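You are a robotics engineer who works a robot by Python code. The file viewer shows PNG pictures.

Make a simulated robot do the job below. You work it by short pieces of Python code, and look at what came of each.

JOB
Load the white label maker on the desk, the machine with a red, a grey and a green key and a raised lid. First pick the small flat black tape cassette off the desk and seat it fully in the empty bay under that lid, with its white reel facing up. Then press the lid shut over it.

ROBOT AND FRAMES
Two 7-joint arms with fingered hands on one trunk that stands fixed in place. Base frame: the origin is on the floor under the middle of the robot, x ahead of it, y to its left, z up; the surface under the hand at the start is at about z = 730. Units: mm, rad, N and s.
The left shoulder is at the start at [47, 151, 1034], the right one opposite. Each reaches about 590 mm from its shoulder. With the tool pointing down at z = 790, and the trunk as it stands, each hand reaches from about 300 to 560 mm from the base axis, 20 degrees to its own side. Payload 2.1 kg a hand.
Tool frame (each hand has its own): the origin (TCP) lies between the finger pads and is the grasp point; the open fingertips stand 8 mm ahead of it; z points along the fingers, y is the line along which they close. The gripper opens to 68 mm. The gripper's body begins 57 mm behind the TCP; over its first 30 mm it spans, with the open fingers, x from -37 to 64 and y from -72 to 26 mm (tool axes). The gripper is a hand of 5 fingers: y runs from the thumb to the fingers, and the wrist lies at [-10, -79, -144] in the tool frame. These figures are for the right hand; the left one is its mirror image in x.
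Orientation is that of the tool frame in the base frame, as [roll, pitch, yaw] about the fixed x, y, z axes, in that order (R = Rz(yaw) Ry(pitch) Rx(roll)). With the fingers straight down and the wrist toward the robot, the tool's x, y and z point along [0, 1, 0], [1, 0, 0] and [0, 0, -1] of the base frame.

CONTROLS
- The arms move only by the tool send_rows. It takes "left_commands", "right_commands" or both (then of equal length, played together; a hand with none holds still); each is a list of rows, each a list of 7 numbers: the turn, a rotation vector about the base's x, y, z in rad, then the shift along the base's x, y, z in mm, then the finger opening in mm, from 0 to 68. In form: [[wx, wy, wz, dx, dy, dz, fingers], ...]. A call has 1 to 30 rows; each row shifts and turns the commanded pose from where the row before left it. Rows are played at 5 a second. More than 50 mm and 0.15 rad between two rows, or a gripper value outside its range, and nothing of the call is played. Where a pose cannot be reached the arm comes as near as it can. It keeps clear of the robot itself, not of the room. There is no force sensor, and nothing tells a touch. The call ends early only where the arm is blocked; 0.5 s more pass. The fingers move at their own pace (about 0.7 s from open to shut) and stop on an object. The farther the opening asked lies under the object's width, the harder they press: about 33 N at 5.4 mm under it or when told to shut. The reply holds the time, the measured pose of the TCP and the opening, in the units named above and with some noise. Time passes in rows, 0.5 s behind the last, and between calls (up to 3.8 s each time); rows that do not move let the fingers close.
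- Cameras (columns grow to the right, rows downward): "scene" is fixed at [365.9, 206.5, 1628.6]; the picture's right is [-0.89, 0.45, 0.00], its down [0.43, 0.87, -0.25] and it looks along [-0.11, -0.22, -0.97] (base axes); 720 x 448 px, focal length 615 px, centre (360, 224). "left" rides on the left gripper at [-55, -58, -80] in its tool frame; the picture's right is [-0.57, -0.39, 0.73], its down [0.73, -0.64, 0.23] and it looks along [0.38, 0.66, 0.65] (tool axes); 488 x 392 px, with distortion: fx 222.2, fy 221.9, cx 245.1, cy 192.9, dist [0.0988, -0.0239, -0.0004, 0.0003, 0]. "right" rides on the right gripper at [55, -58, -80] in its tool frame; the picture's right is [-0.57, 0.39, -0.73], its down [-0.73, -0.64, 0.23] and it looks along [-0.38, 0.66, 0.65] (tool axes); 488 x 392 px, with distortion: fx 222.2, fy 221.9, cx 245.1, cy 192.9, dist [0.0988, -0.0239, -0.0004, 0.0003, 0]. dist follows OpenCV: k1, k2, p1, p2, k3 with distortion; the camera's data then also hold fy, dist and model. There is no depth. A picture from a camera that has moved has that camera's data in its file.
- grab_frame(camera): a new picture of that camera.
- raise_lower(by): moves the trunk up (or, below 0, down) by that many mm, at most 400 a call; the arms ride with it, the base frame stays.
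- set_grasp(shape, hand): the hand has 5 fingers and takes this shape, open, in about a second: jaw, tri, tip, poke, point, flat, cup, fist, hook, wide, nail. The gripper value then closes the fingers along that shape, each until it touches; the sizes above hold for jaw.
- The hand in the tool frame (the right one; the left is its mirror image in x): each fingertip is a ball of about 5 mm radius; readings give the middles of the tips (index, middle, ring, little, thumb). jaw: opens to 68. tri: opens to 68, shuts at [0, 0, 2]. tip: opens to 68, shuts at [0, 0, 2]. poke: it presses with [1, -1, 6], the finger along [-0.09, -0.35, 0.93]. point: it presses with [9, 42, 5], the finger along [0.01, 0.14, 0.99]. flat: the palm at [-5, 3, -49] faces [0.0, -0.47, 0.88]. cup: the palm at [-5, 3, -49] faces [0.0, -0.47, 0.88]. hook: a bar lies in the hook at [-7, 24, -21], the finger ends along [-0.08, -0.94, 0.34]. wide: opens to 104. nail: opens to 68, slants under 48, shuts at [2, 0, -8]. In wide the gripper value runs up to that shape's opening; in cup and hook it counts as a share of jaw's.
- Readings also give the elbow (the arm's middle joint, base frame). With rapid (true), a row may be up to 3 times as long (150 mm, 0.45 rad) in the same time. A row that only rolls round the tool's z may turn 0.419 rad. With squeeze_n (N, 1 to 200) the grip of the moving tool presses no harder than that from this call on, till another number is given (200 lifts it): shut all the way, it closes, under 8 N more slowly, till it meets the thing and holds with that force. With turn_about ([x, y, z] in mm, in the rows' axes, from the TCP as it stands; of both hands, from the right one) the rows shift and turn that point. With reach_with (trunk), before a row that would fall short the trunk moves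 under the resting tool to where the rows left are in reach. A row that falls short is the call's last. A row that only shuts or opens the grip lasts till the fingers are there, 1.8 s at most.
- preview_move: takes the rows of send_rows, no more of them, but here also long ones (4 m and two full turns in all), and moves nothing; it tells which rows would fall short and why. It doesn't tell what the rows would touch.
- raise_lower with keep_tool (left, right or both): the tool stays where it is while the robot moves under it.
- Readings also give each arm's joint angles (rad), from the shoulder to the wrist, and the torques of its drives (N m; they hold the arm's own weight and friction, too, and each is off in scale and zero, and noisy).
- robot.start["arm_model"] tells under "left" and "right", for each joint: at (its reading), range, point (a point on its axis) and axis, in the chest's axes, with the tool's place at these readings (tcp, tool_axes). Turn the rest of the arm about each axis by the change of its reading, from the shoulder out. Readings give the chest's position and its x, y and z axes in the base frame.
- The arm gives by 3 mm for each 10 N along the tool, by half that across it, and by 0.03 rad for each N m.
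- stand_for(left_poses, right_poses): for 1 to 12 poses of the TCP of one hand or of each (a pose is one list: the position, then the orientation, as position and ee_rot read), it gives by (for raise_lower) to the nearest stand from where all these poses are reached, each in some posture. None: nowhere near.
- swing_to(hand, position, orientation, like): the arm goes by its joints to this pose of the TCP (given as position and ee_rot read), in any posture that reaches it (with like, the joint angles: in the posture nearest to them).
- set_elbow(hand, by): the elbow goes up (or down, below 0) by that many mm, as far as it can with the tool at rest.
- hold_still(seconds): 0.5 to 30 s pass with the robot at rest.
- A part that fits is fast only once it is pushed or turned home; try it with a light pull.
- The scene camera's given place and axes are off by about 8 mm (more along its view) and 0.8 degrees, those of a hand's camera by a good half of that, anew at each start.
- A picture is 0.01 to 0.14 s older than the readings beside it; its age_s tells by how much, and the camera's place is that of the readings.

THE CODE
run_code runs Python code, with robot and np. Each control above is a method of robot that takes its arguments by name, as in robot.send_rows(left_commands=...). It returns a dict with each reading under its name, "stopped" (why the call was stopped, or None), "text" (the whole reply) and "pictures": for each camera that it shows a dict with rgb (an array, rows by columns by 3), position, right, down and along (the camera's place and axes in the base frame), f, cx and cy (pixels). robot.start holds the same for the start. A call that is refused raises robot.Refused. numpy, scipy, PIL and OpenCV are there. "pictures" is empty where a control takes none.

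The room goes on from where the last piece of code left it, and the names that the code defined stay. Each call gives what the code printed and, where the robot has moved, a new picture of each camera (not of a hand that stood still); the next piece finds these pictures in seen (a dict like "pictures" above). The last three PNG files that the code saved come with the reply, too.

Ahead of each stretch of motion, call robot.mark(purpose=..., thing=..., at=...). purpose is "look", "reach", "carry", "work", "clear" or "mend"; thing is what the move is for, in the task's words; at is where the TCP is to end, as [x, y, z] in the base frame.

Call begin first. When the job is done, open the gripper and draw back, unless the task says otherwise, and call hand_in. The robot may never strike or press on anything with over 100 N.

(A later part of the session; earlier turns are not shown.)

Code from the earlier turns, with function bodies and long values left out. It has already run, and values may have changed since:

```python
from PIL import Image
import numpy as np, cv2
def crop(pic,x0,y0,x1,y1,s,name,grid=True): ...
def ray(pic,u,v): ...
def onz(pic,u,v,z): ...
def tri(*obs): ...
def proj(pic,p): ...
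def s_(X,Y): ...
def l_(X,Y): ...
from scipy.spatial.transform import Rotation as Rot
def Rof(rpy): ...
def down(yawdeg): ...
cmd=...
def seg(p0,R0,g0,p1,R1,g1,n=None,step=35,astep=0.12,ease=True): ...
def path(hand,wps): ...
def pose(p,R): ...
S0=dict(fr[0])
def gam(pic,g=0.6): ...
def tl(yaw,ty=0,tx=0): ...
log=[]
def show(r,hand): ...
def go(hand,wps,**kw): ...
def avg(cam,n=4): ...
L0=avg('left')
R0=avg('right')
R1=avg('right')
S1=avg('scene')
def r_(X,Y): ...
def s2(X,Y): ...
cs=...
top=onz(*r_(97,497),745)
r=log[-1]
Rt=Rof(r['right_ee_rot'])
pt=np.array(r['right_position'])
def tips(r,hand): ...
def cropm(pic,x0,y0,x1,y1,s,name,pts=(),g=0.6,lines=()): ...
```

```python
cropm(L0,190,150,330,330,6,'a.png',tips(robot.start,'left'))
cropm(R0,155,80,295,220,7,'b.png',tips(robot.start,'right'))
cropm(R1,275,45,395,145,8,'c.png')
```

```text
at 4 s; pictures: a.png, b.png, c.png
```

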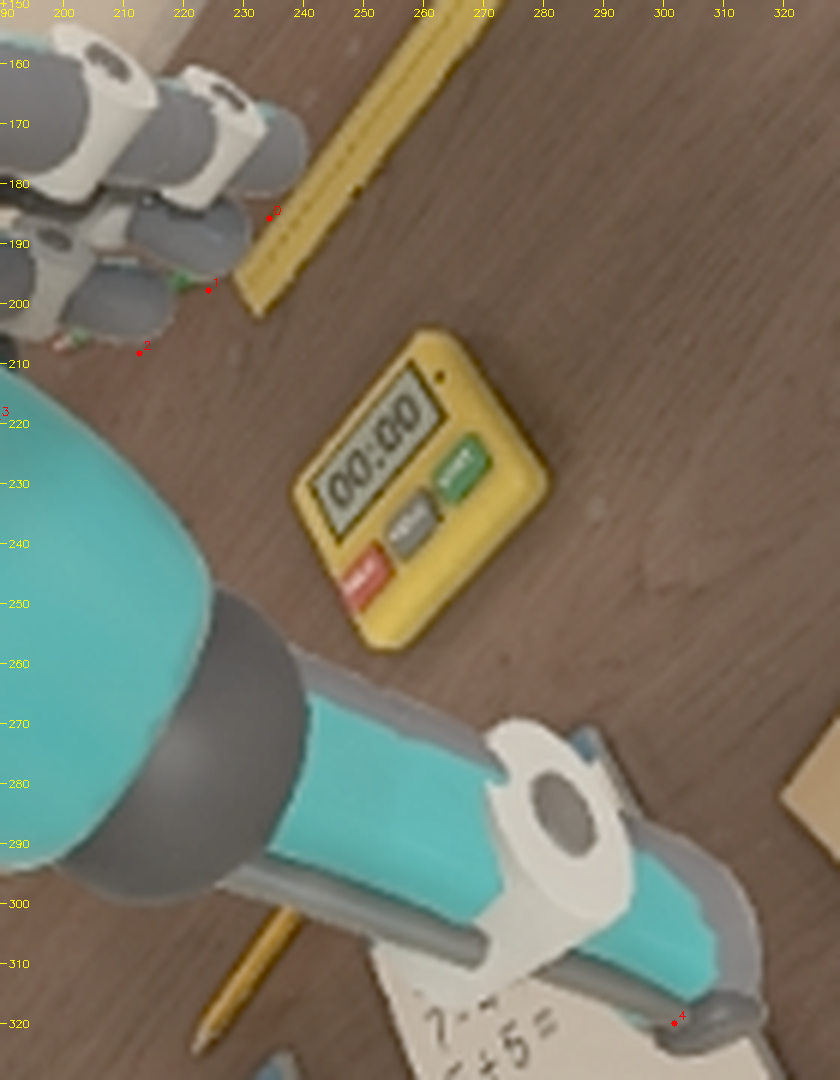

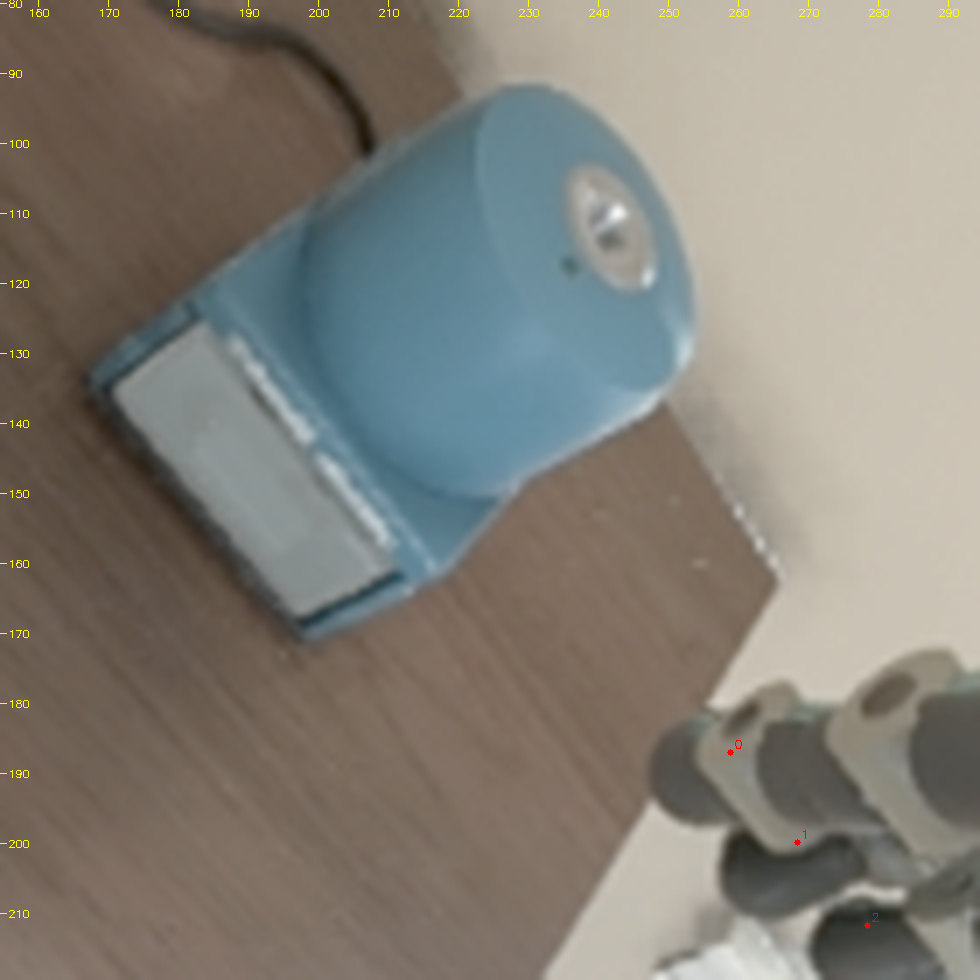

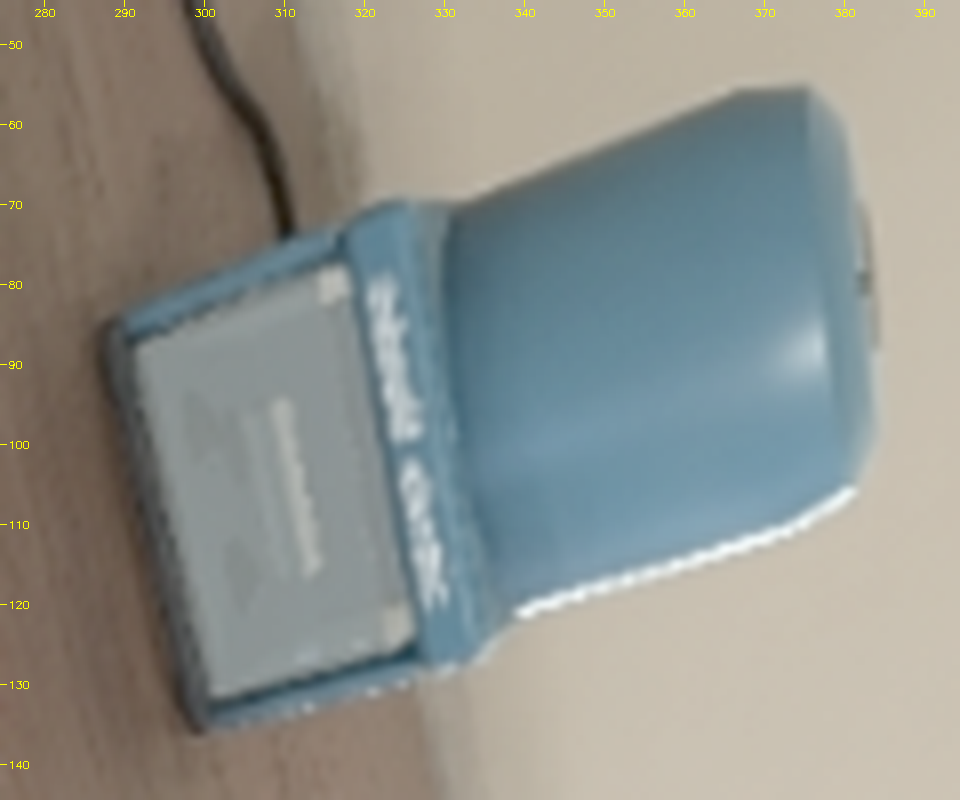

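```python
cropm(S0,0,255,115,375,8,'a.png')
cropm(L0,368,75,488,245,6,'b.png')
cropm(R0,160,85,265,180,9,'c.png')
```

```text
at 4 s; pictures: a.png, b.png, c.png
```

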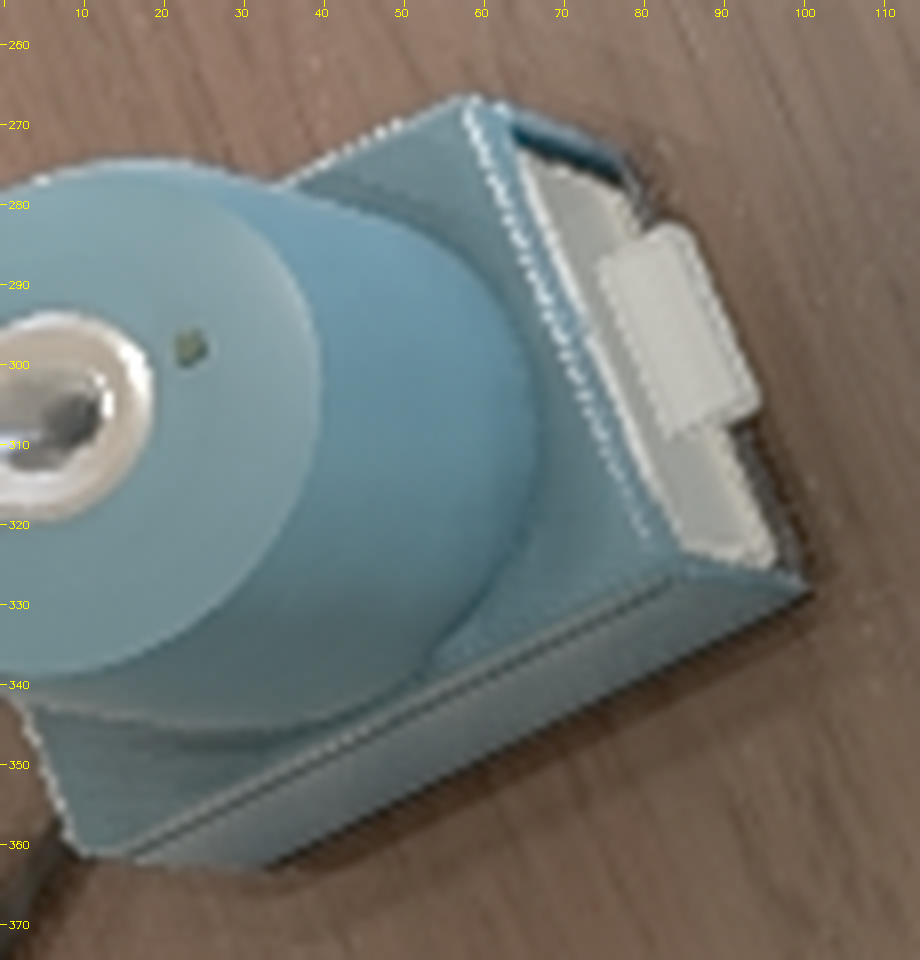

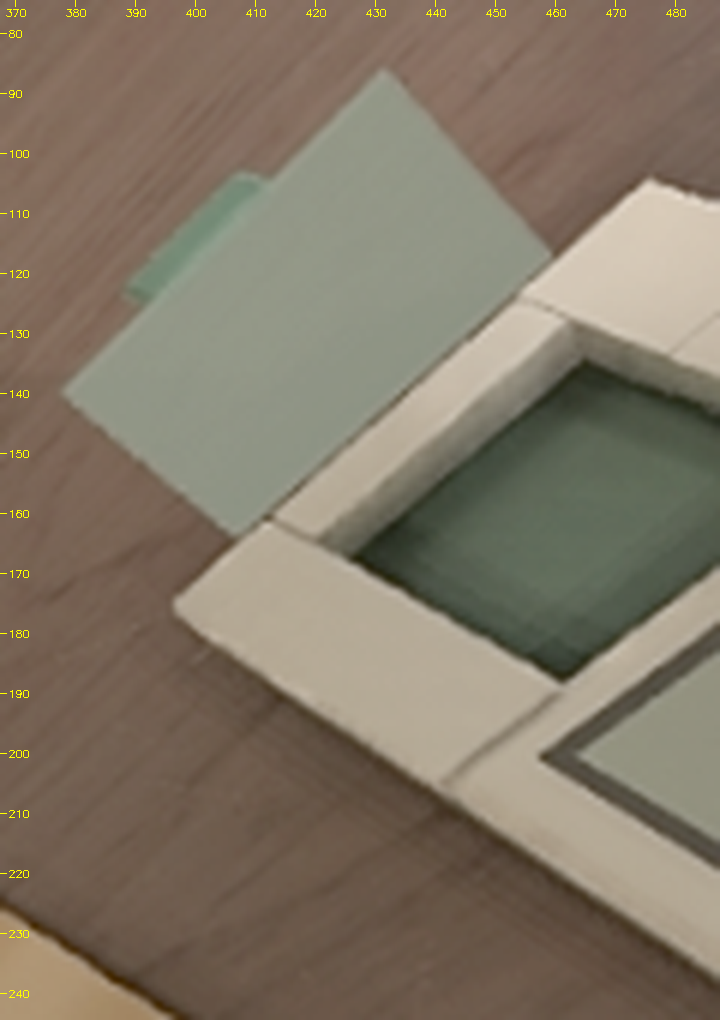

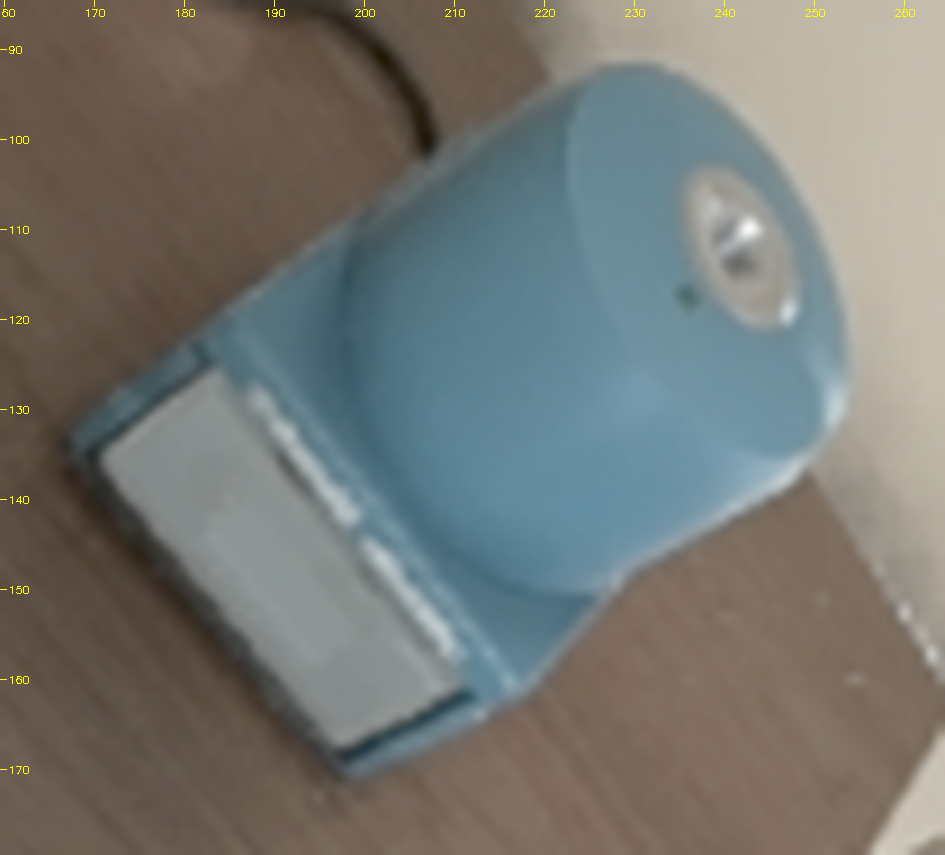

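```python
from scipy.optimize import least_squares
def corr(pic,e):
    B=np.c_[pic['right'],pic['down'],pic['along']]
    U,_,Vt=np.linalg.svd(B);B=U@Vt
    q=dict(pic);q['position']=np.array(pic['position'])+B@e[:3];B2=B@Rot.from_rotvec(e[3:]).as_matrix()
    q['right'],q['down'],q['along']=B2.T;return q
views={'S':('scene',S0),'R0':('right',R0),'R1':('right',R1),'L0':('left',L0)}
def px(x0,y0,s): return lambda X,Y:(x0+X/s-.5,y0+Y/s-.5)
r1=log[0]
tR0=tips(robot.start,'right');tR1=tips(r1,'right');tL0=tips(robot.start,'left')
known=[('S',tR0[0],(157.8,169),1.5),('S',tR0[4],(223,135),1.5),('S',tR1[0],(272,171),1.5),('S',tR1[1],(265.5,166),2),('S',tL0[0],(393,436.5),2),
 ('R1',tR1[0],(253,186.8),1.2),('R1',tR1[1],(262.7,201.3),1.2),('R1',tR1[4],(181,339),4),
 ('R0',tR0[0],(255.3,189.5),1.2),('R0',tR0[1],(264.7,203.5),1.2),('R0',tR0[2],(277.5,215),1.5),
 ('L0',tL0[0],(233,174.3),1.2),('L0',tL0[1],(224,188.7),1.2),('L0',tL0[2],(211.5,199.5),1.2),('L0',tL0[4],(302,304),4)]
sS=px(0,255,8);sR0=px(160,85,9);sR1=px(275,45,8);lL=px(368,75,6);mS=px(270,280,8);cR=px(0,175,6);cS=px(275,135,12)
free={'led':[('S',sS(190,348)),('R0',sR0(688,296))],
 'hole':[('S',sS(48,416)),('R0',sR0(740,247)),('R1',sR1(868,272))],
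 'drawBL':[('S',sS(776,567)),('R0',sR0(99,457)),('R1',sR1(135,347))],
 'drawBR':[('S',sS(622,186)),('R0',sR0(338,749)),('R1',sR1(212,700))],
 'drawTL':[('S',sS(685,548)),('R0',sR0(219,366)),('R1',sR1(345,262))],
 'drawTR':[('S',sS(516,150)),('R0',sR0(462,686)),('R1',sR1(418,643))],
 'lidR':[('S',mS(35,459)),('L0',lL(384,66))],'lidL':[('S',mS(240,878)),('L0',lL(61,393))],
 'tabR':[('S',mS(48,618)),('L0',lL(243,171))],'tabL':[('S',mS(122,771)),('L0',lL(123,291))],
 'mFR':[('S',mS(144,330)),('L0',lL(650,177))],'mFL':[('S',mS(438,917)),('L0',lL(171,606))],
 'bFR':[('S',mS(276,436)),('L0',lL(573,319))],'bFL':[('S',mS(428,735)),('L0',lL(322,540))],'bNL':[('S',mS(679,600)),('L0',lL(565,685))],
 'sFL':[('S',mS(372,765)),('L0',lL(268,517))],'sFR':[('S',mS(222,461)),('L0',lL(519,295))],
 'disp':[('S',mS(765,647)),('L0',lL(538,757))],'pad':[('S',px(380,290,6)(308,567)),('L0',px(360,70,6)(28,925))],
 'stain':[('S',(279.8,199.3)),('R1',(161,179))]}
for k,(a,b) in cs.items(): free['c'+k]=[('R1',cR(*a)),('S',cS(*b))]
flat=[['mFR','mFL','bFR','bFL','bNL','sFL','sFR'],['lidR','lidL'],['tabR','tabL'],['c+x-y','c-x-y','c-x+y','c+x+y','clab1','clab2','clab3','clab4'],['drawBL','drawBR'],['drawTL','drawTR']]
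zprior={'stain':(730,2),'pad':(733,4)}
sig={'scene':np.array([6,6,10,.012,.012,.012]),'right':np.array([4,4,6,.007,.007,.007]),'left':np.array([4,4,6,.007,.007,.007])}
extra=[]
def BA(verbose=True):
    global E,X3,V
    names=list(free);cams=['scene','right','left']
    x0=np.r_[np.zeros(18),np.concatenate([tri(*[(views[v][1],*uv) for v,uv,*_ in free[n]])[0] for n in names])]
    def un(x):
        E={c:x[6*i:6*i+6] for i,c in enumerate(cams)};return E,{n:x[18+3*i:21+3*i] for i,n in enumerate(names)},{v:corr(p,E[c]) for v,(c,p) in views.items()}
    def f(x):
        E,X,V=un(x);res=[E[c]/sig[c] for c in cams]
        for v,p,uv,s in known: res.append((proj(V[v],p)-uv)/s)
        for n in names:
            for v,uv,*s in free[n]: res.append((proj(V[v],X[n])-uv)/(s[0] if s else 0.6))
        for g in flat:
            z=np.array([X[n][2] for n in g]);res.append((z-z.mean())/0.4)
        for n,(z,s) in zprior.items(): res.append([(X[n][2]-z)/s])
        for fn in extra: res.append(np.atleast_1d(fn(X,V)))
        return np.concatenate(res)
    s=least_squares(f,x0,loss='soft_l1',x_scale='jac');E,X3,V=un(s.x)
    C=np.sqrt(np.diag(np.linalg.inv(s.jac.T@s.jac)))
    if verbose:
        print('cost',s.cost)
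        for c in cams: print(c,E[c][:3].round(1),np.degrees(E[c][3:]).round(2))
        for v,p,uv,_ in known: print(v,(proj(V[v],p)-uv).round(1),end=';')
        print()
        for i,n in enumerate(names): print(n,X3[n].round(1),'+-',C[18+3*i:21+3*i].round(1),[round(float(np.linalg.norm(proj(V[v],X3[n])-uv)),1) for v,uv,*_ in free[n]])
BA()
c=[X3[k] for k in flat[3][:4]]
print(np.mean(c,0).round(1),[round(float(np.linalg.norm(c[i]-c[(i+1)%4])),1) for i in range(4)],[round(float(np.degrees(np.arctan2(*(c[i]-c[(i+1)%4])[[1,0]]))),1) for i in range(4)])
```

```text
cost 92.4227589427027
scene [1.7 0.2 0.3] [-0.05  0.95  1.  ]
right [ 2.3 -1.8  8.1] [ 0.06 -0.   -0.37]
left [-0.2  7.8  1.4] [0.62 0.27 0.03]
S [0.7 0. ];S [0.6 0. ];S [0.6 0.6];S [ 0.9 -0.2];S [3.2 2.6];R1 [-0.8 -0.2];R1 [-0.2 -0.3];R1 [ 0.4 -4.8];R0 [0.5 0.4];R0 [1.2 0.1];R0 [-1.   1.2];L0 [0.6 1.1];L0 [-0.7 -0.9];L0 [ 0.1 -0.8];L0 [ 0.3 -0.7];
led [676.8 -70.5 866.3] +- [2.  1.7 2.7] [0.2, 0.3]
hole [699.7 -70.3 866.2] +- [1.7 1.7 2.2] [0.5, 0.1, 0.9]
drawBL [651.2 -32.3 737.6] +- [1.9 1.7 2.2] [0.1, 0.1, 0.0]
drawBR [ 650.4 -109.4  737.6] +- [1.9 1.7 2.2] [0.1, 0.2, 0.1]
drawTL [649.7 -31.6 783.1] +- [2.1 1.8 2.1] [1.0, 0.6, 0.8]
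drawTR [ 649.6 -108.4  783.1] +- [1.8 1.7 2.1] [0.5, 0.0, 0.7]
lidR [426.9 111.4 835. ] +- [1.6 1.2 4.6] [0.0, 0.0]
lidL [426.7 184.2 835. ] +- [1.8 1.1 4.7] [0.1, 0.1]
tabR [436.1 133.7 829.5] +- [1.7 1.1 4.8] [0.3, 0.2]
tabL [436.4 161.2 829.5] +- [1.8 1.1 4.9] [0.4, 0.3]
mFR [405.3  91.8 769.8] +- [1.7 1.6 6.6] [0.5, 0.3]
mFL [404.9 203.2 769.8] +- [2.  1.2 6.6] [0.2, 0.2]
bFR [393.8 119.2 769.8] +- [1.7 1.3 6.6] [0.1, 0.1]
bFL [393.2 175.8 769.8] +- [1.8 1.1 6.7] [0.1, 0.1]
bNL [343.1 176.6 769.7] +- [1.8 1.2 6.7] [1.6, 0.6]
sFL [404.5 176.7 769.8] +- [1.9 1.2 6.7] [0.7, 0.5]
sFR [404.4 118.9 769.8] +- [1.8 1.3 6.6] [0.5, 0.4]
disp [335.8 189.9 768.4] +- [1.9 1.1 9.5] [0.2, 0.1]
pad [ 298.3  243.6 1006.9] +- [1.7 1.1 4.9] [1.3, 0.4]
stain [336.7 -83.1 728.2] +- [1.6 0.8 1.7] [0.6, 0.2]
c+x-y [ 309.5 -117.8  743.6] +- [1.4 0.8 1.7] [0.2, 0.5]
c-x-y [ 258.3 -131.   743.5] +- [1.3 1.  1.7] [0.2, 0.7]
c-x+y [247.5 -86.9 743.6] +- [1.3 0.7 1.7] [0.1, 0.5]
c+x+y [298.2 -74.4 743.6] +- [1.4 0.7 1.7] [0.2, 0.7]
creel [ 278.6 -102.7  740.6] +- [1.4 0.9 2.7] [0.1, 0.2]
clab1 [250.4 -87.2 743.6] +- [1.3 0.7 1.7] [0.1, 0.3]
clab2 [296.  -75.4 743.6] +- [1.4 0.7 1.7] [0.1, 0.3]
clab3 [297.8 -82.8 743.6] +- [1.4 0.7 1.7] [0.1, 0.3]
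clab4 [252.1 -94.4 743.6] +- [1.3 0.8 1.7] [0.1, 0.2]
[ 278.4 -102.5  743.6] [52.8, 45.5, 52.2, 44.9] [14.5, -76.2, -166.2, 104.5]
at 4 s; pictures: none, as the robot has not moved
```

```python
free['pad']=[('S',px(380,290,6)(308,567)),('L0',(466,290),1.5)]
BA(False)
c=[X3[k] for k in flat[3][:4]];cc=np.mean(c,0);print(cc,X3['pad'],X3['bFR'],X3['bNL'])
Rg=tl(14.2,-10)
wps=[([cc[0],cc[1],766],Rg,68,dict(n=3))]
rows,_=path('right',wps+[([cc[0],cc[1],741],Rg,68,dict(n=2))])
pv=robot.preview_move(right_commands=rows)['text'];print(pv)
if pv.startswith('every row'):
    robot.mark(purpose='reach',thing='tape cassette',at=[float(cc[0]),float(cc[1]),742])
    r2=go('right',wps)
    R2=avg('right');R2c=corr(R2,E['right'])
    cropm(R2c,40,130,300,380,4,'a.png',tips(r2,'right'),lines=[c+[c[0]]])
```

```text
[ 277.6655577  -102.1279622   743.99143265] [266.15328781 262.87334445 733.34758201] [393.06925181 121.24765206 771.79111747] [342.40158171 177.9688551  771.72207901]
every row is in reach
right fingertips at the last pose, as now bent (base frame): [[312.0, -88.0, 738.0], [316.0, -99.0, 739.0], [274.0, -113.0, 780.0], [275.0, -120.0, 785.0], [239.0, -112.0, 740.0]]
t 4.7 stopped None
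  position [276.8, -104.4, 762.9]
  ee_rot [-3.141, 0.172, 1.82]
  opening 64.4
  fingertips [[5.7, 38.0, 2.3], [-6.3, 38.8, 3.2], [-15.8, -5.0, -37.7], [-24.3, -5.7, -39.4], [0.4, -38.0, 1.2]]
  joint angles [0.89, 0.92, -1.464, 2.423, 0.185, -1.497, 1.192]
  joint torques [2.83, 1.9, 1.52, 1.58, -0.23, 0.07, 0.04]
  elbow [155.5, -308.4, 923.9]
  chest [30.3, 2.0, 1034.6]
at 5 s; pictures: scene, right, a.png
```

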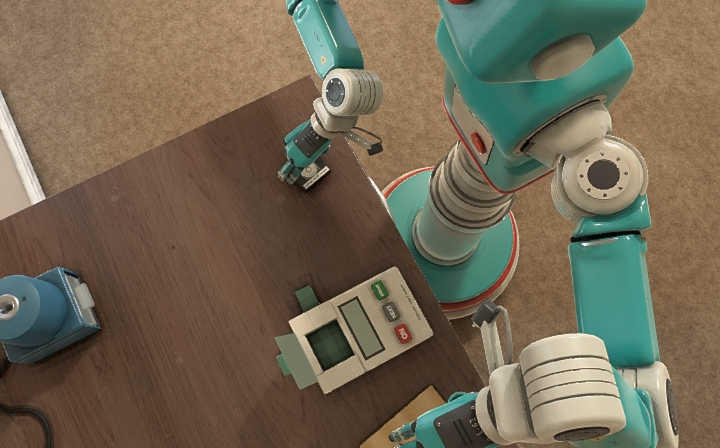

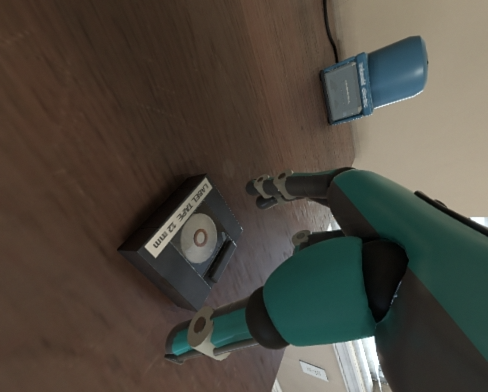

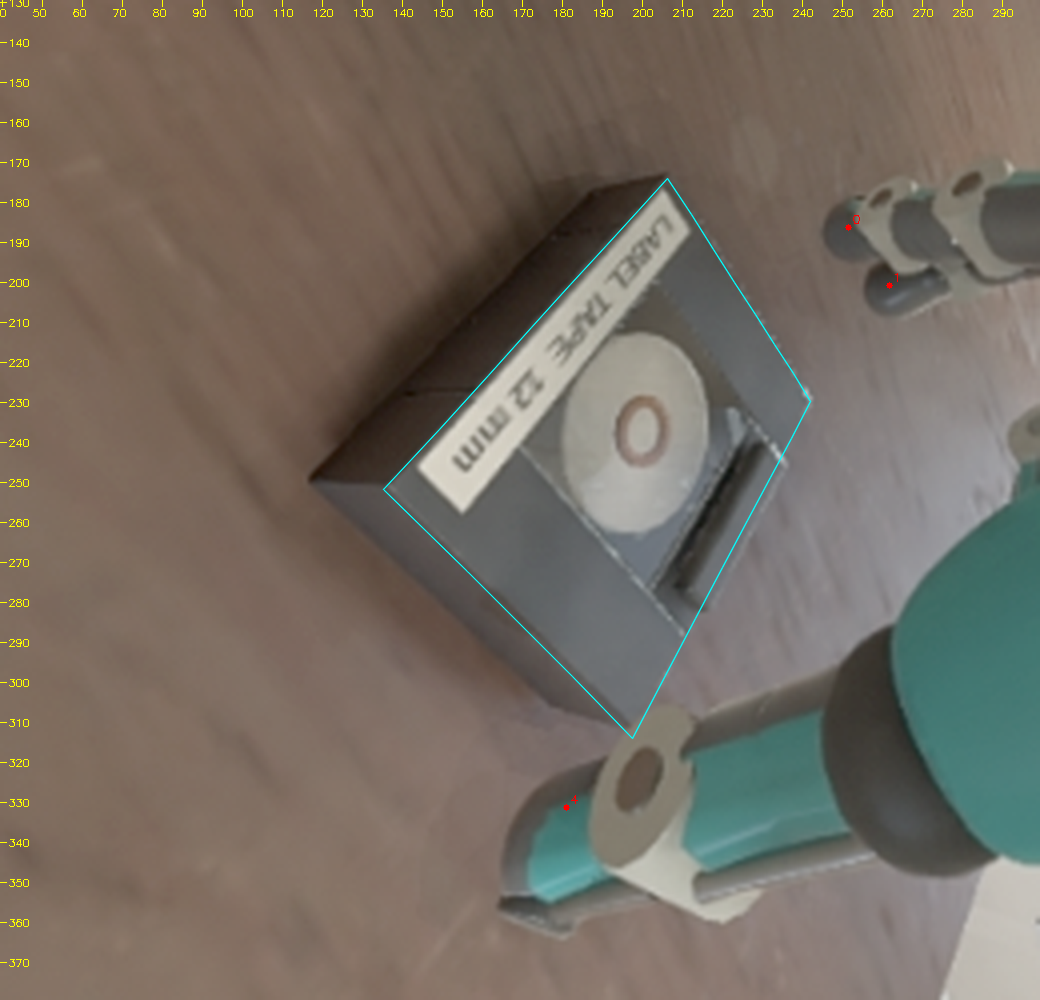

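```python
cropm(R2,105,160,255,325,6,'a.png',g=0.5)
print(robot.grab_frame(camera='right').keys())
```

```text
dict_keys(['stopped', 'text', 'taken', 'pictures'])
at 5 s; pictures: a.png
```

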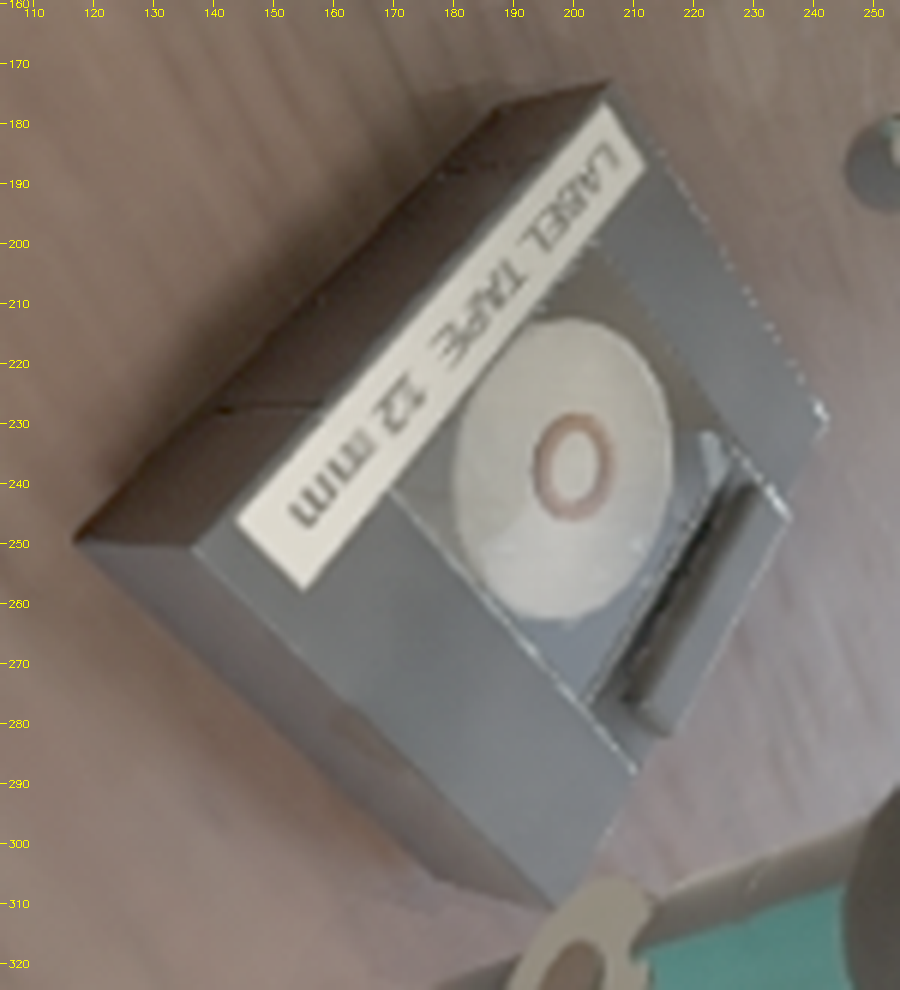

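```python
views['R2']=('right',R2);q=px(105,160,6)
for k,uv in {'c+x-y':(832,422),'c-x+y':(194,547),'c+x+y':(611,80),'creel':(573,467),'clab1':(235,517),'clab2':(604,102),'clab3':(648,167),'clab4':(304,592)}.items(): free[k].append(('R2',q(*uv)))
free['stain'].append(('R2',(228.5,167),1.5))
free['cb-x+y']=[('R2',q(71,541)),('R1',cR(45,490))]
free['ribA']=[('R2',q(793,519)),('R1',cR(912,460))]
free['ribB']=[('R2',q(668,735)),('R1',cR(724,672))]
extra.append(lambda X,V:(X['cb-x+y'][:2]-X['c-x+y'][:2])/0.2)
zprior['cb-x+y']=(730,2)
BA()
c=[X3[k] for k in flat[3][:4]];cc=np.mean(c,0)
print(cc.round(1),[round(float(np.linalg.norm(c[i]-c[(i+1)%4])),1) for i in range(4)],[round(float(np.degrees(np.arctan2(*(c[i]-c[(i+1)%4])[[1,0]]))),1) for i in range(4)])
```

```text
cost 24.697404182160632
scene [ 7.2  0.3 -4.7] [-0.09  0.65  0.97]
right [ 2.  -0.8  8.1] [ 0.49  0.15 -0.02]
left [0.3 6.4 1.6] [ 0.15  0.05 -0.  ]
S [ 0.6 -0.1];S [-0.1  0.2];S [0.5 0.4];S [ 0.8 -0.4];S [-0.3  0.3];R1 [-0.9 -0.1];R1 [-0.2 -0.2];R1 [ 1.2 -4.7];R0 [0.3 0.4];R0 [1.1 0.1];R0 [-1.   1.1];L0 [0.6 1.6];L0 [-0.7 -0.5];L0 [ 0.1 -0.4];L0 [-0.3  1.3];
led [678.8 -69.5 867.8] +- [1.9 1.5 2.4] [0.2, 0.3]
hole [701.4 -69.3 868.6] +- [1.6 1.4 1.7] [0.3, 0.2, 0.5]
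drawBL [653.2 -30.8 739.6] +- [1.6 1.5 1.8] [0.2, 0.3, 0.0]
drawBR [ 652.4 -108.2  739.5] +- [1.7 1.5 1.8] [0.2, 0.5, 0.3]
drawTL [651.7 -30.3 785.1] +- [2.  1.6 1.7] [1.2, 0.6, 0.9]
drawTR [ 651.4 -107.3  785. ] +- [1.6 1.5 1.7] [0.4, 0.2, 0.9]
lidR [427.  113.5 835.8] +- [1.1 1.  3.2] [0.2, 0.1]
lidL [426.5 186.2 835.8] +- [1.2 0.9 3.2] [0.1, 0.1]
tabR [436.2 135.7 830.1] +- [1.2 1.  3.3] [0.3, 0.2]
tabL [436.4 163.2 830.1] +- [1.3 1.  3.3] [0.3, 0.2]
mFR [405.7  94.1 770.6] +- [1.2 1.2 4.2] [0.2, 0.2]
mFL [404.8 205.2 770.6] +- [1.3 1.1 4.2] [0.4, 0.4]
bFR [394.1 121.3 770.6] +- [1.2 1.1 4.2] [0.3, 0.2]
bFL [393.2 177.7 770.6] +- [1.2 1.  4.2] [0.3, 0.2]
bNL [343.3 178.2 770.5] +- [1.3 1.1 4.2] [1.2, 0.5]
sFL [404.5 178.6 770.6] +- [1.3 1.1 4.2] [0.6, 0.5]
sFR [404.7 121.  770.6] +- [1.2 1.2 4.2] [0.6, 0.4]
disp [335.5 191.6 771.5] +- [1.3 1.  6.3] [0.1, 0.1]
pad [267.2 263.3 733.1] +- [1.6 1.4 3.9] [0.2, 1.0]
stain [337.1 -82.3 728.7] +- [1.3 0.7 1.4] [0.6, 0.3, 1.3]
c+x-y [ 309.4 -117.2  744.5] +- [1.1 0.7 0.9] [0.2, 0.4, 0.4]
c-x-y [ 258.5 -130.   744.4] +- [1.1 0.7 1. ] [0.2, 0.9]
c-x+y [247.8 -86.4 744.3] +- [1.  0.6 0.9] [0.2, 0.6, 0.1]
c+x+y [298.2 -73.7 744.3] +- [1.1 0.6 0.9] [0.5, 0.6, 0.4]
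creel [ 278.6 -101.9  741.7] +- [1.1 0.7 1.2] [0.1, 0.3, 0.1]
clab1 [250.7 -86.5 744.5] +- [1.  0.7 0.9] [0.4, 0.5, 0.5]
clab2 [296.  -74.9 744.4] +- [1.1 0.6 0.9] [0.1, 0.5, 0.1]
clab3 [297.9 -82.2 744.4] +- [1.1 0.6 0.9] [0.3, 0.3, 0.2]
clab4 [252.3 -93.7 744.4] +- [1.  0.7 0.9] [0.2, 0.4, 0.2]
cb-x+y [247.8 -86.5 729.5] +- [1.  0.6 1. ] [0.3, 0.6]
ribA [ 295.6 -119.2  747.4] +- [1.3 0.9 1.3] [0.5, 0.6]
ribB [ 273.1 -125.4  745.9] +- [1.2 0.9 1.3] [0.2, 0.2]
[ 278.5 -101.8  744.4] [52.5, 44.9, 52.0, 44.9] [14.1, -76.2, -165.9, 104.5]
at 5 s; pictures: none, as the robot has not moved
```

```python
def sync(hand,r,rot=False):
    cmd[hand][0]=np.array(r[hand+'_position'],float)
    if rot: cmd[hand][1]=Rof(r[hand+'_ee_rot'])
sync('right',r2)
robot.mark(purpose='reach',thing='tape cassette',at=[278.5,-101.8,742.3])
r3=go('right',[([278.5,-101.8,742.3],Rg,64,dict(n=3))])
R3=avg('right')
cropm(corr(R3,E['right']),130,150,320,380,4,'a.png',tips(r3,'right'),lines=[c+[c[0]]])
print(tips(r3,'right').round(1))
```

```text
t 5.5 stopped None
  position [279.0, -101.6, 745.1]
  ee_rot [-3.141, 0.172, 1.82]
  opening 61.0
  fingertips [[6.9, 36.6, 2.2], [-5.6, 36.8, 3.9], [-15.8, -5.0, -37.7], [-24.3, -5.7, -39.4], [-0.3, -37.3, 0.9]]
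  joint angles [0.848, 0.885, -1.487, 2.344, 0.122, -1.449, 1.203]
  joint torques [2.8, 1.54, 1.26, 1.67, -0.2, 0.08, 0.03]
  elbow [155.2, -302.4, 911.2]
  chest [30.3, 1.9, 1034.6]
[[ 312.9  -86.4  741.7]
 [ 316.2  -98.5  742.2]
 [ 276.4 -111.7  785. ]
 [ 277.7 -119.7  788.1]
 [ 243.  -111.2  744.3]]
at 6 s; pictures: scene, right, a.png
```

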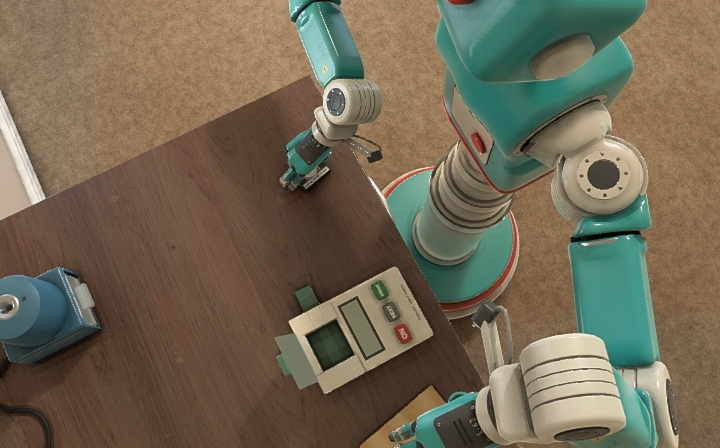

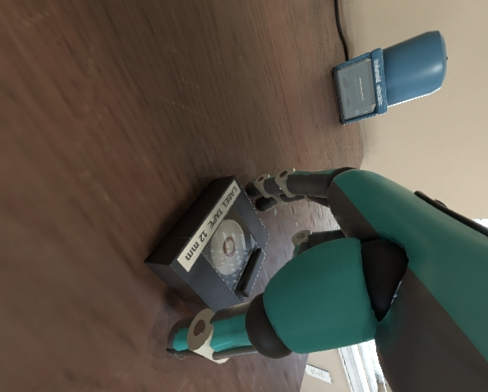

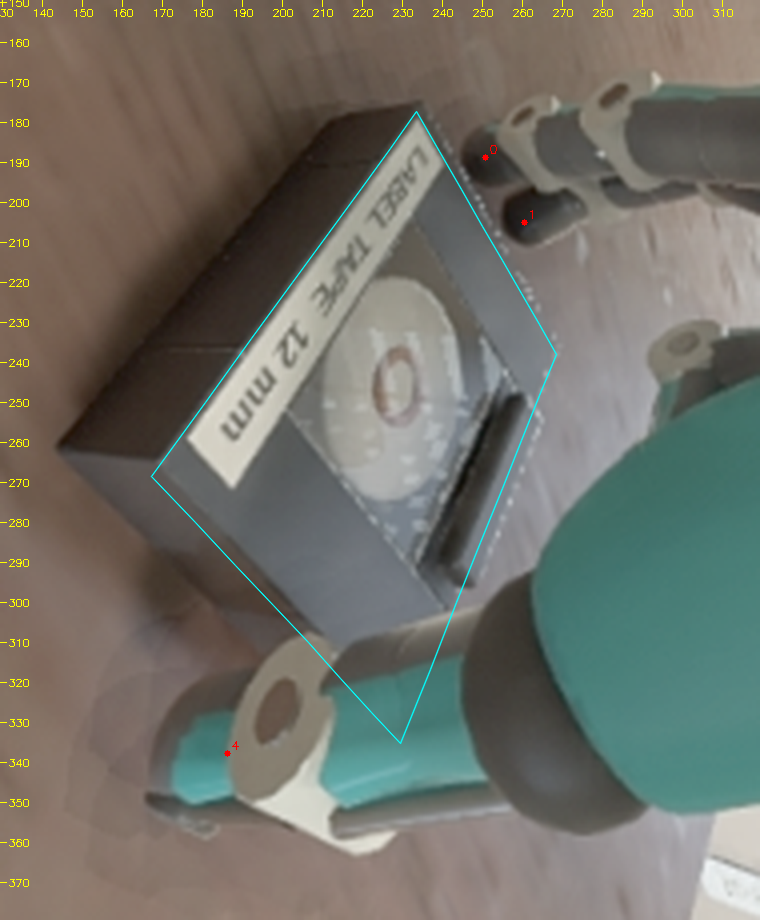

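```python
sync('right',r3)
p=cmd['right'][0]+[0.3,0,-3.0]
r4=go('right',[(p,Rg,60,dict(n=1)),(p,Rg,0,dict(n=1)),(p,Rg,0,dict(n=1))],squeeze_n=12)
R4=avg('right')
cropm(corr(R4,E['right']),130,150,320,380,4,'a.png',tips(r4,'right'),lines=[c+[c[0]]])
print(tips(r4,'right').round(1))
```

```text
t 6.8 stopped None
  position [279.5, -100.3, 743.1]
  ee_rot [-3.141, 0.172, 1.82]
  opening 48.5
  fingertips [[6.0, 29.4, 3.1], [-6.2, 29.5, 2.3], [-16.3, -5.4, -38.2], [-24.2, -6.1, -41.4], [1.8, -27.7, 1.7]]
  joint angles [0.843, 0.88, -1.491, 2.334, 0.115, -1.443, 1.204]
  joint torques [3.23, 1.49, 1.53, 1.7, -0.21, 0.02, 0.02]
  elbow [152.3, -302.9, 913.6]
  chest [30.3, 1.9, 1034.6]
[[ 306.7  -87.8  739. ]
 [ 309.7  -99.3  741.9]
 [ 276.6 -110.9  783.5]
 [ 277.7 -118.   788. ]
 [ 252.3 -105.7  741.1]]
at 7 s; pictures: scene, right, a.png
```

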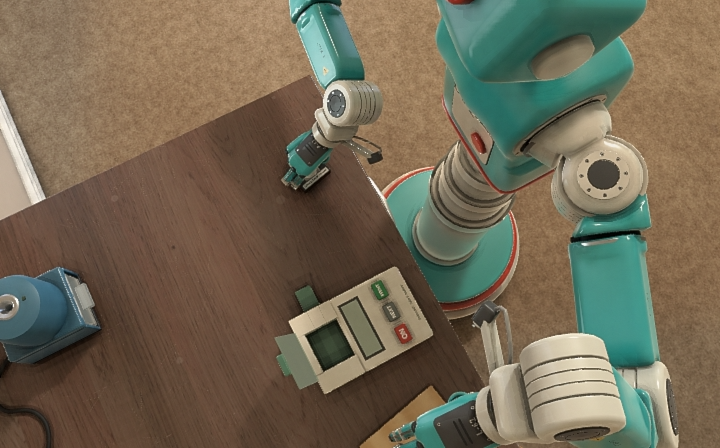

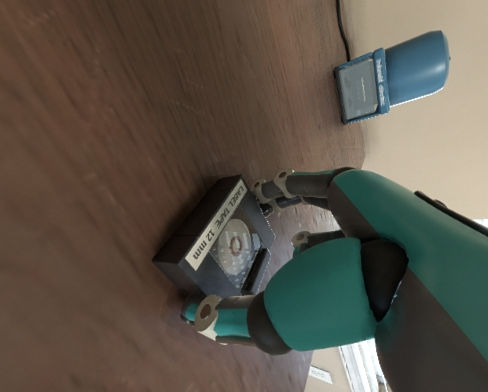

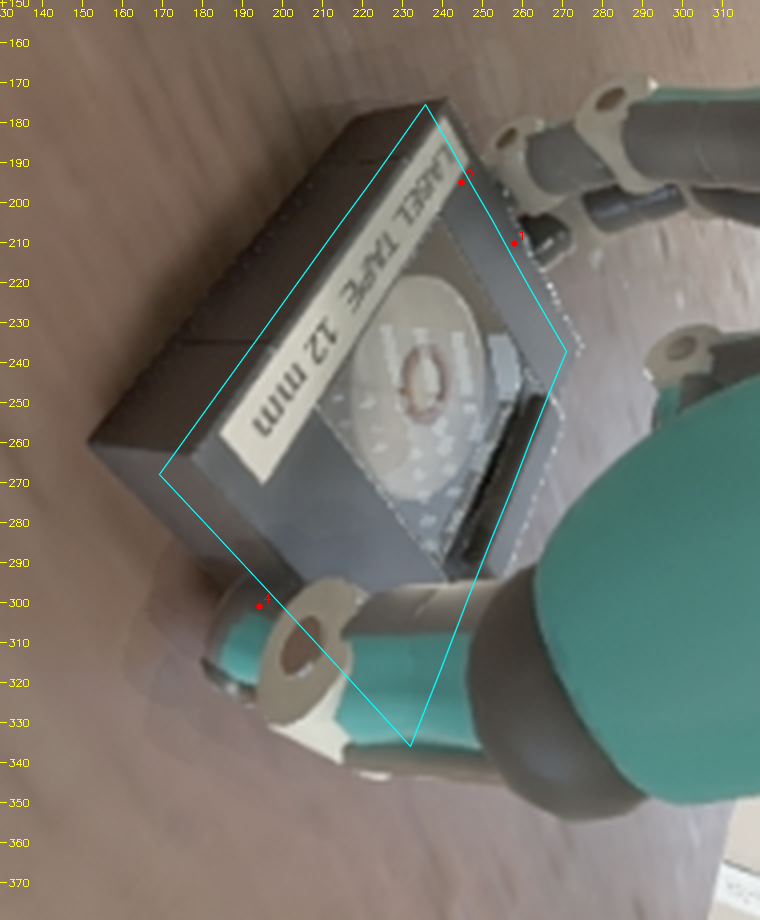

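```python
def curve(hand,pts,R1,g,n,r0=0.0):
    # smooth path through pts with the turn spread along it
    from scipy.interpolate import PchipInterpolator
    p0,R0_,g0=cmd[hand];Q=np.array([p0]+[np.array(p,float) for p in pts]);d=np.r_[0,np.cumsum(np.linalg.norm(np.diff(Q,axis=0),axis=1))];d/=d[-1]
    f=PchipInterpolator(d,Q);t=np.linspace(0,1,n+1);s=0.35*t+0.65*(3*t*t-2*t**3)
    w=(R1*R0_.inv()).as_rotvec();u=np.clip((t-r0)/(1-r0),0,1);u=0.6*u+0.4*(3*u*u-2*u**3)
    return [(f(s[i]),Rot.from_rotvec(w*u[i])*R0_,g if np.isscalar(g) else g[0]+(g[1]-g[0])*t[i],dict(n=1)) for i in range(1,n+1)]
sync('right',r4);cmd['right'][2]=0
wps=curve('right',[[282,-100,762],[305,-70,800],[340,50,822]],tl(58,-10),0,10,r0=0.2)
rows,_=path('right',wps)
print(np.round(rows,2))
pv=robot.preview_move(right_commands=rows)['text'];print(pv)
if pv.startswith('every row'):
    robot.mark(purpose='carry',thing='tape cassette',at=[368,149,782])
    r5=go('right',wps)
    R5=avg('right',6);S5=avg('scene')
    bay=[X3['bFR'],X3['bFL'],X3['bNL'],X3['bNL']+X3['bFR']-X3['bFL']]
    cropm(corr(R5,E['right']),60,0,340,260,4,'a.png',lines=[bay+[bay[0]]])
```

```text
[[ 0.    0.    0.    1.09  0.11 11.05  0.  ]
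 [ 0.    0.    0.    3.65  1.58 15.09  0.  ]
 [-0.   -0.    0.07  9.79 11.36 17.78  0.  ]
 [ 0.    0.    0.09 11.3  17.9  13.27  0.  ]
 [ 0.    0.    0.11  8.82 19.31  7.39  0.  ]
 [ 0.    0.    0.11  8.21 22.16  6.15  0.  ]
 [ 0.   -0.    0.11  6.94 23.48  4.4   0.  ]
 [ 0.   -0.    0.11  5.27 22.63  2.55  0.  ]
 [ 0.    0.    0.09  3.52 19.1   1.04  0.  ]
 [-0.   -0.    0.07  1.91 12.67  0.19  0.  ]]
every row is in reach
right fingertips at the last pose, as now bent (base frame): [[350.0, 78.0, 818.0], [360.0, 72.0, 821.0], [344.0, 41.0, 862.0], [350.0, 37.0, 867.0], [324.0, 27.0, 819.0]]
t 9.4 stopped None
  position [336.6, 50.0, 821.3]
  ee_rot [3.141, 0.17, 2.585]
  opening 48.5
  fingertips [[5.6, 28.1, 2.8], [-4.9, 28.0, 2.1], [-16.3, -3.9, -41.8], [-23.8, -5.1, -45.3], [-0.1, -27.6, 1.9]]
  joint angles [1.267, 0.389, -1.421, 1.941, 0.745, -1.187, 0.489]
  joint torques [4.81, 0.46, 2.48, 1.23, -0.14, 0.15, 0.05]
  elbow [241.3, -210.0, 952.0]
  chest [32.3, 2.3, 1036.0]
at 9 s; pictures: scene, right, a.png
```

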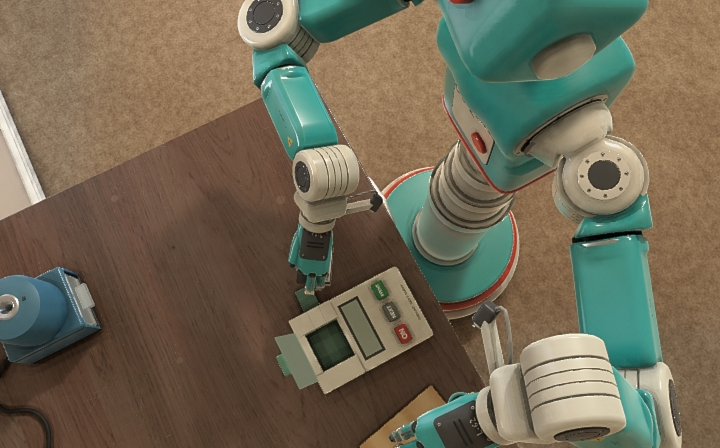

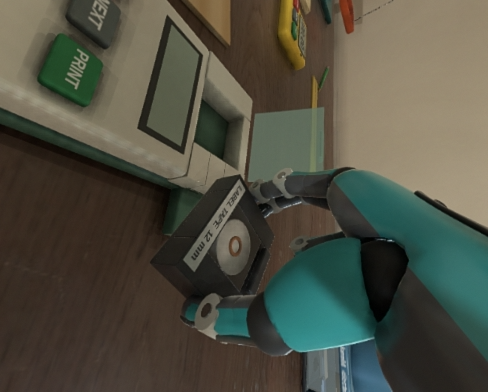

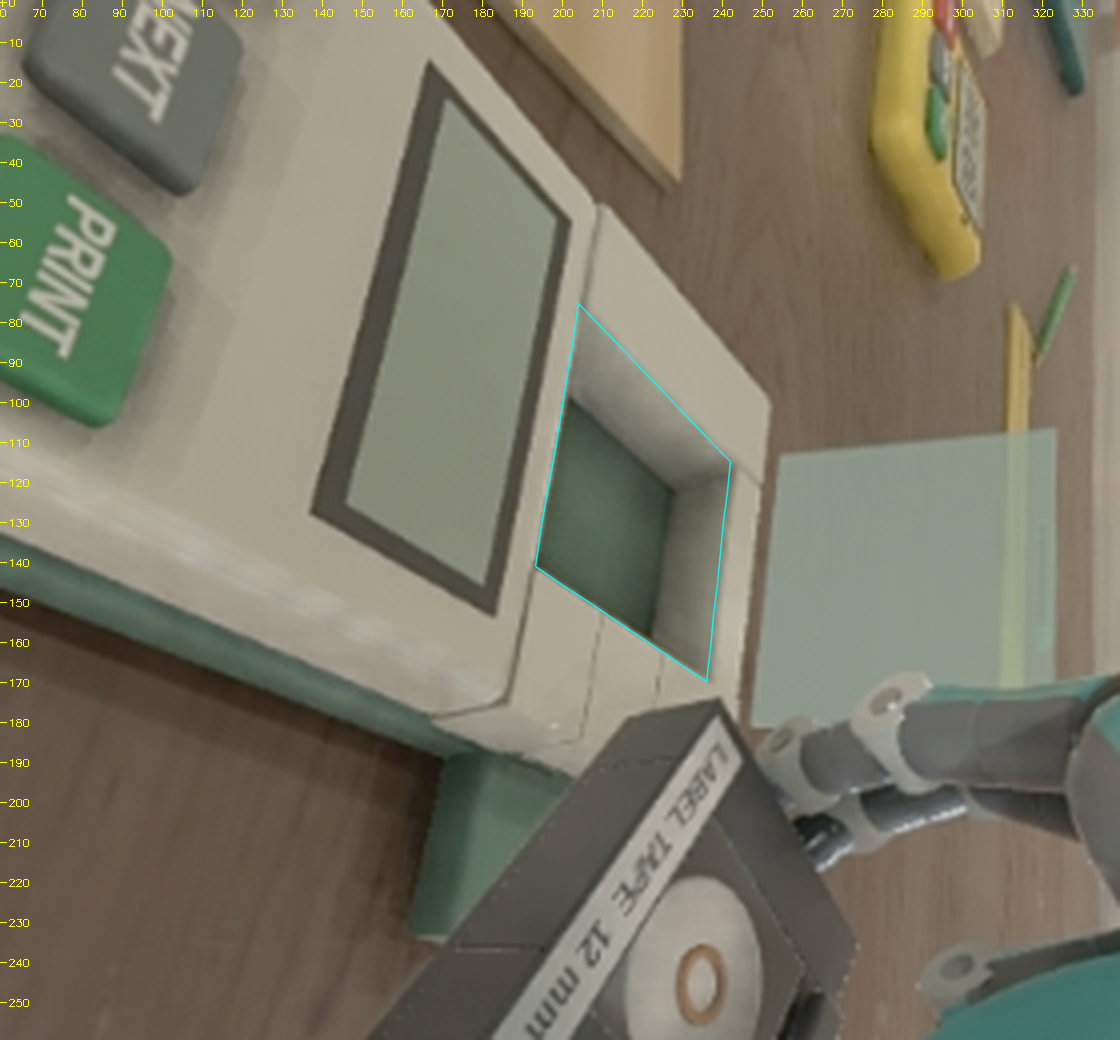

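```python
cropm(R5,130,5,335,195,5,'a.png',g=0.7)
cropm(R5,140,165,285,310,7,'b.png',g=0.5)
cropm(S0,325,255,440,375,8,'c.png',g=0.9)
```

```text
at 9 s; pictures: a.png, b.png, c.png
```

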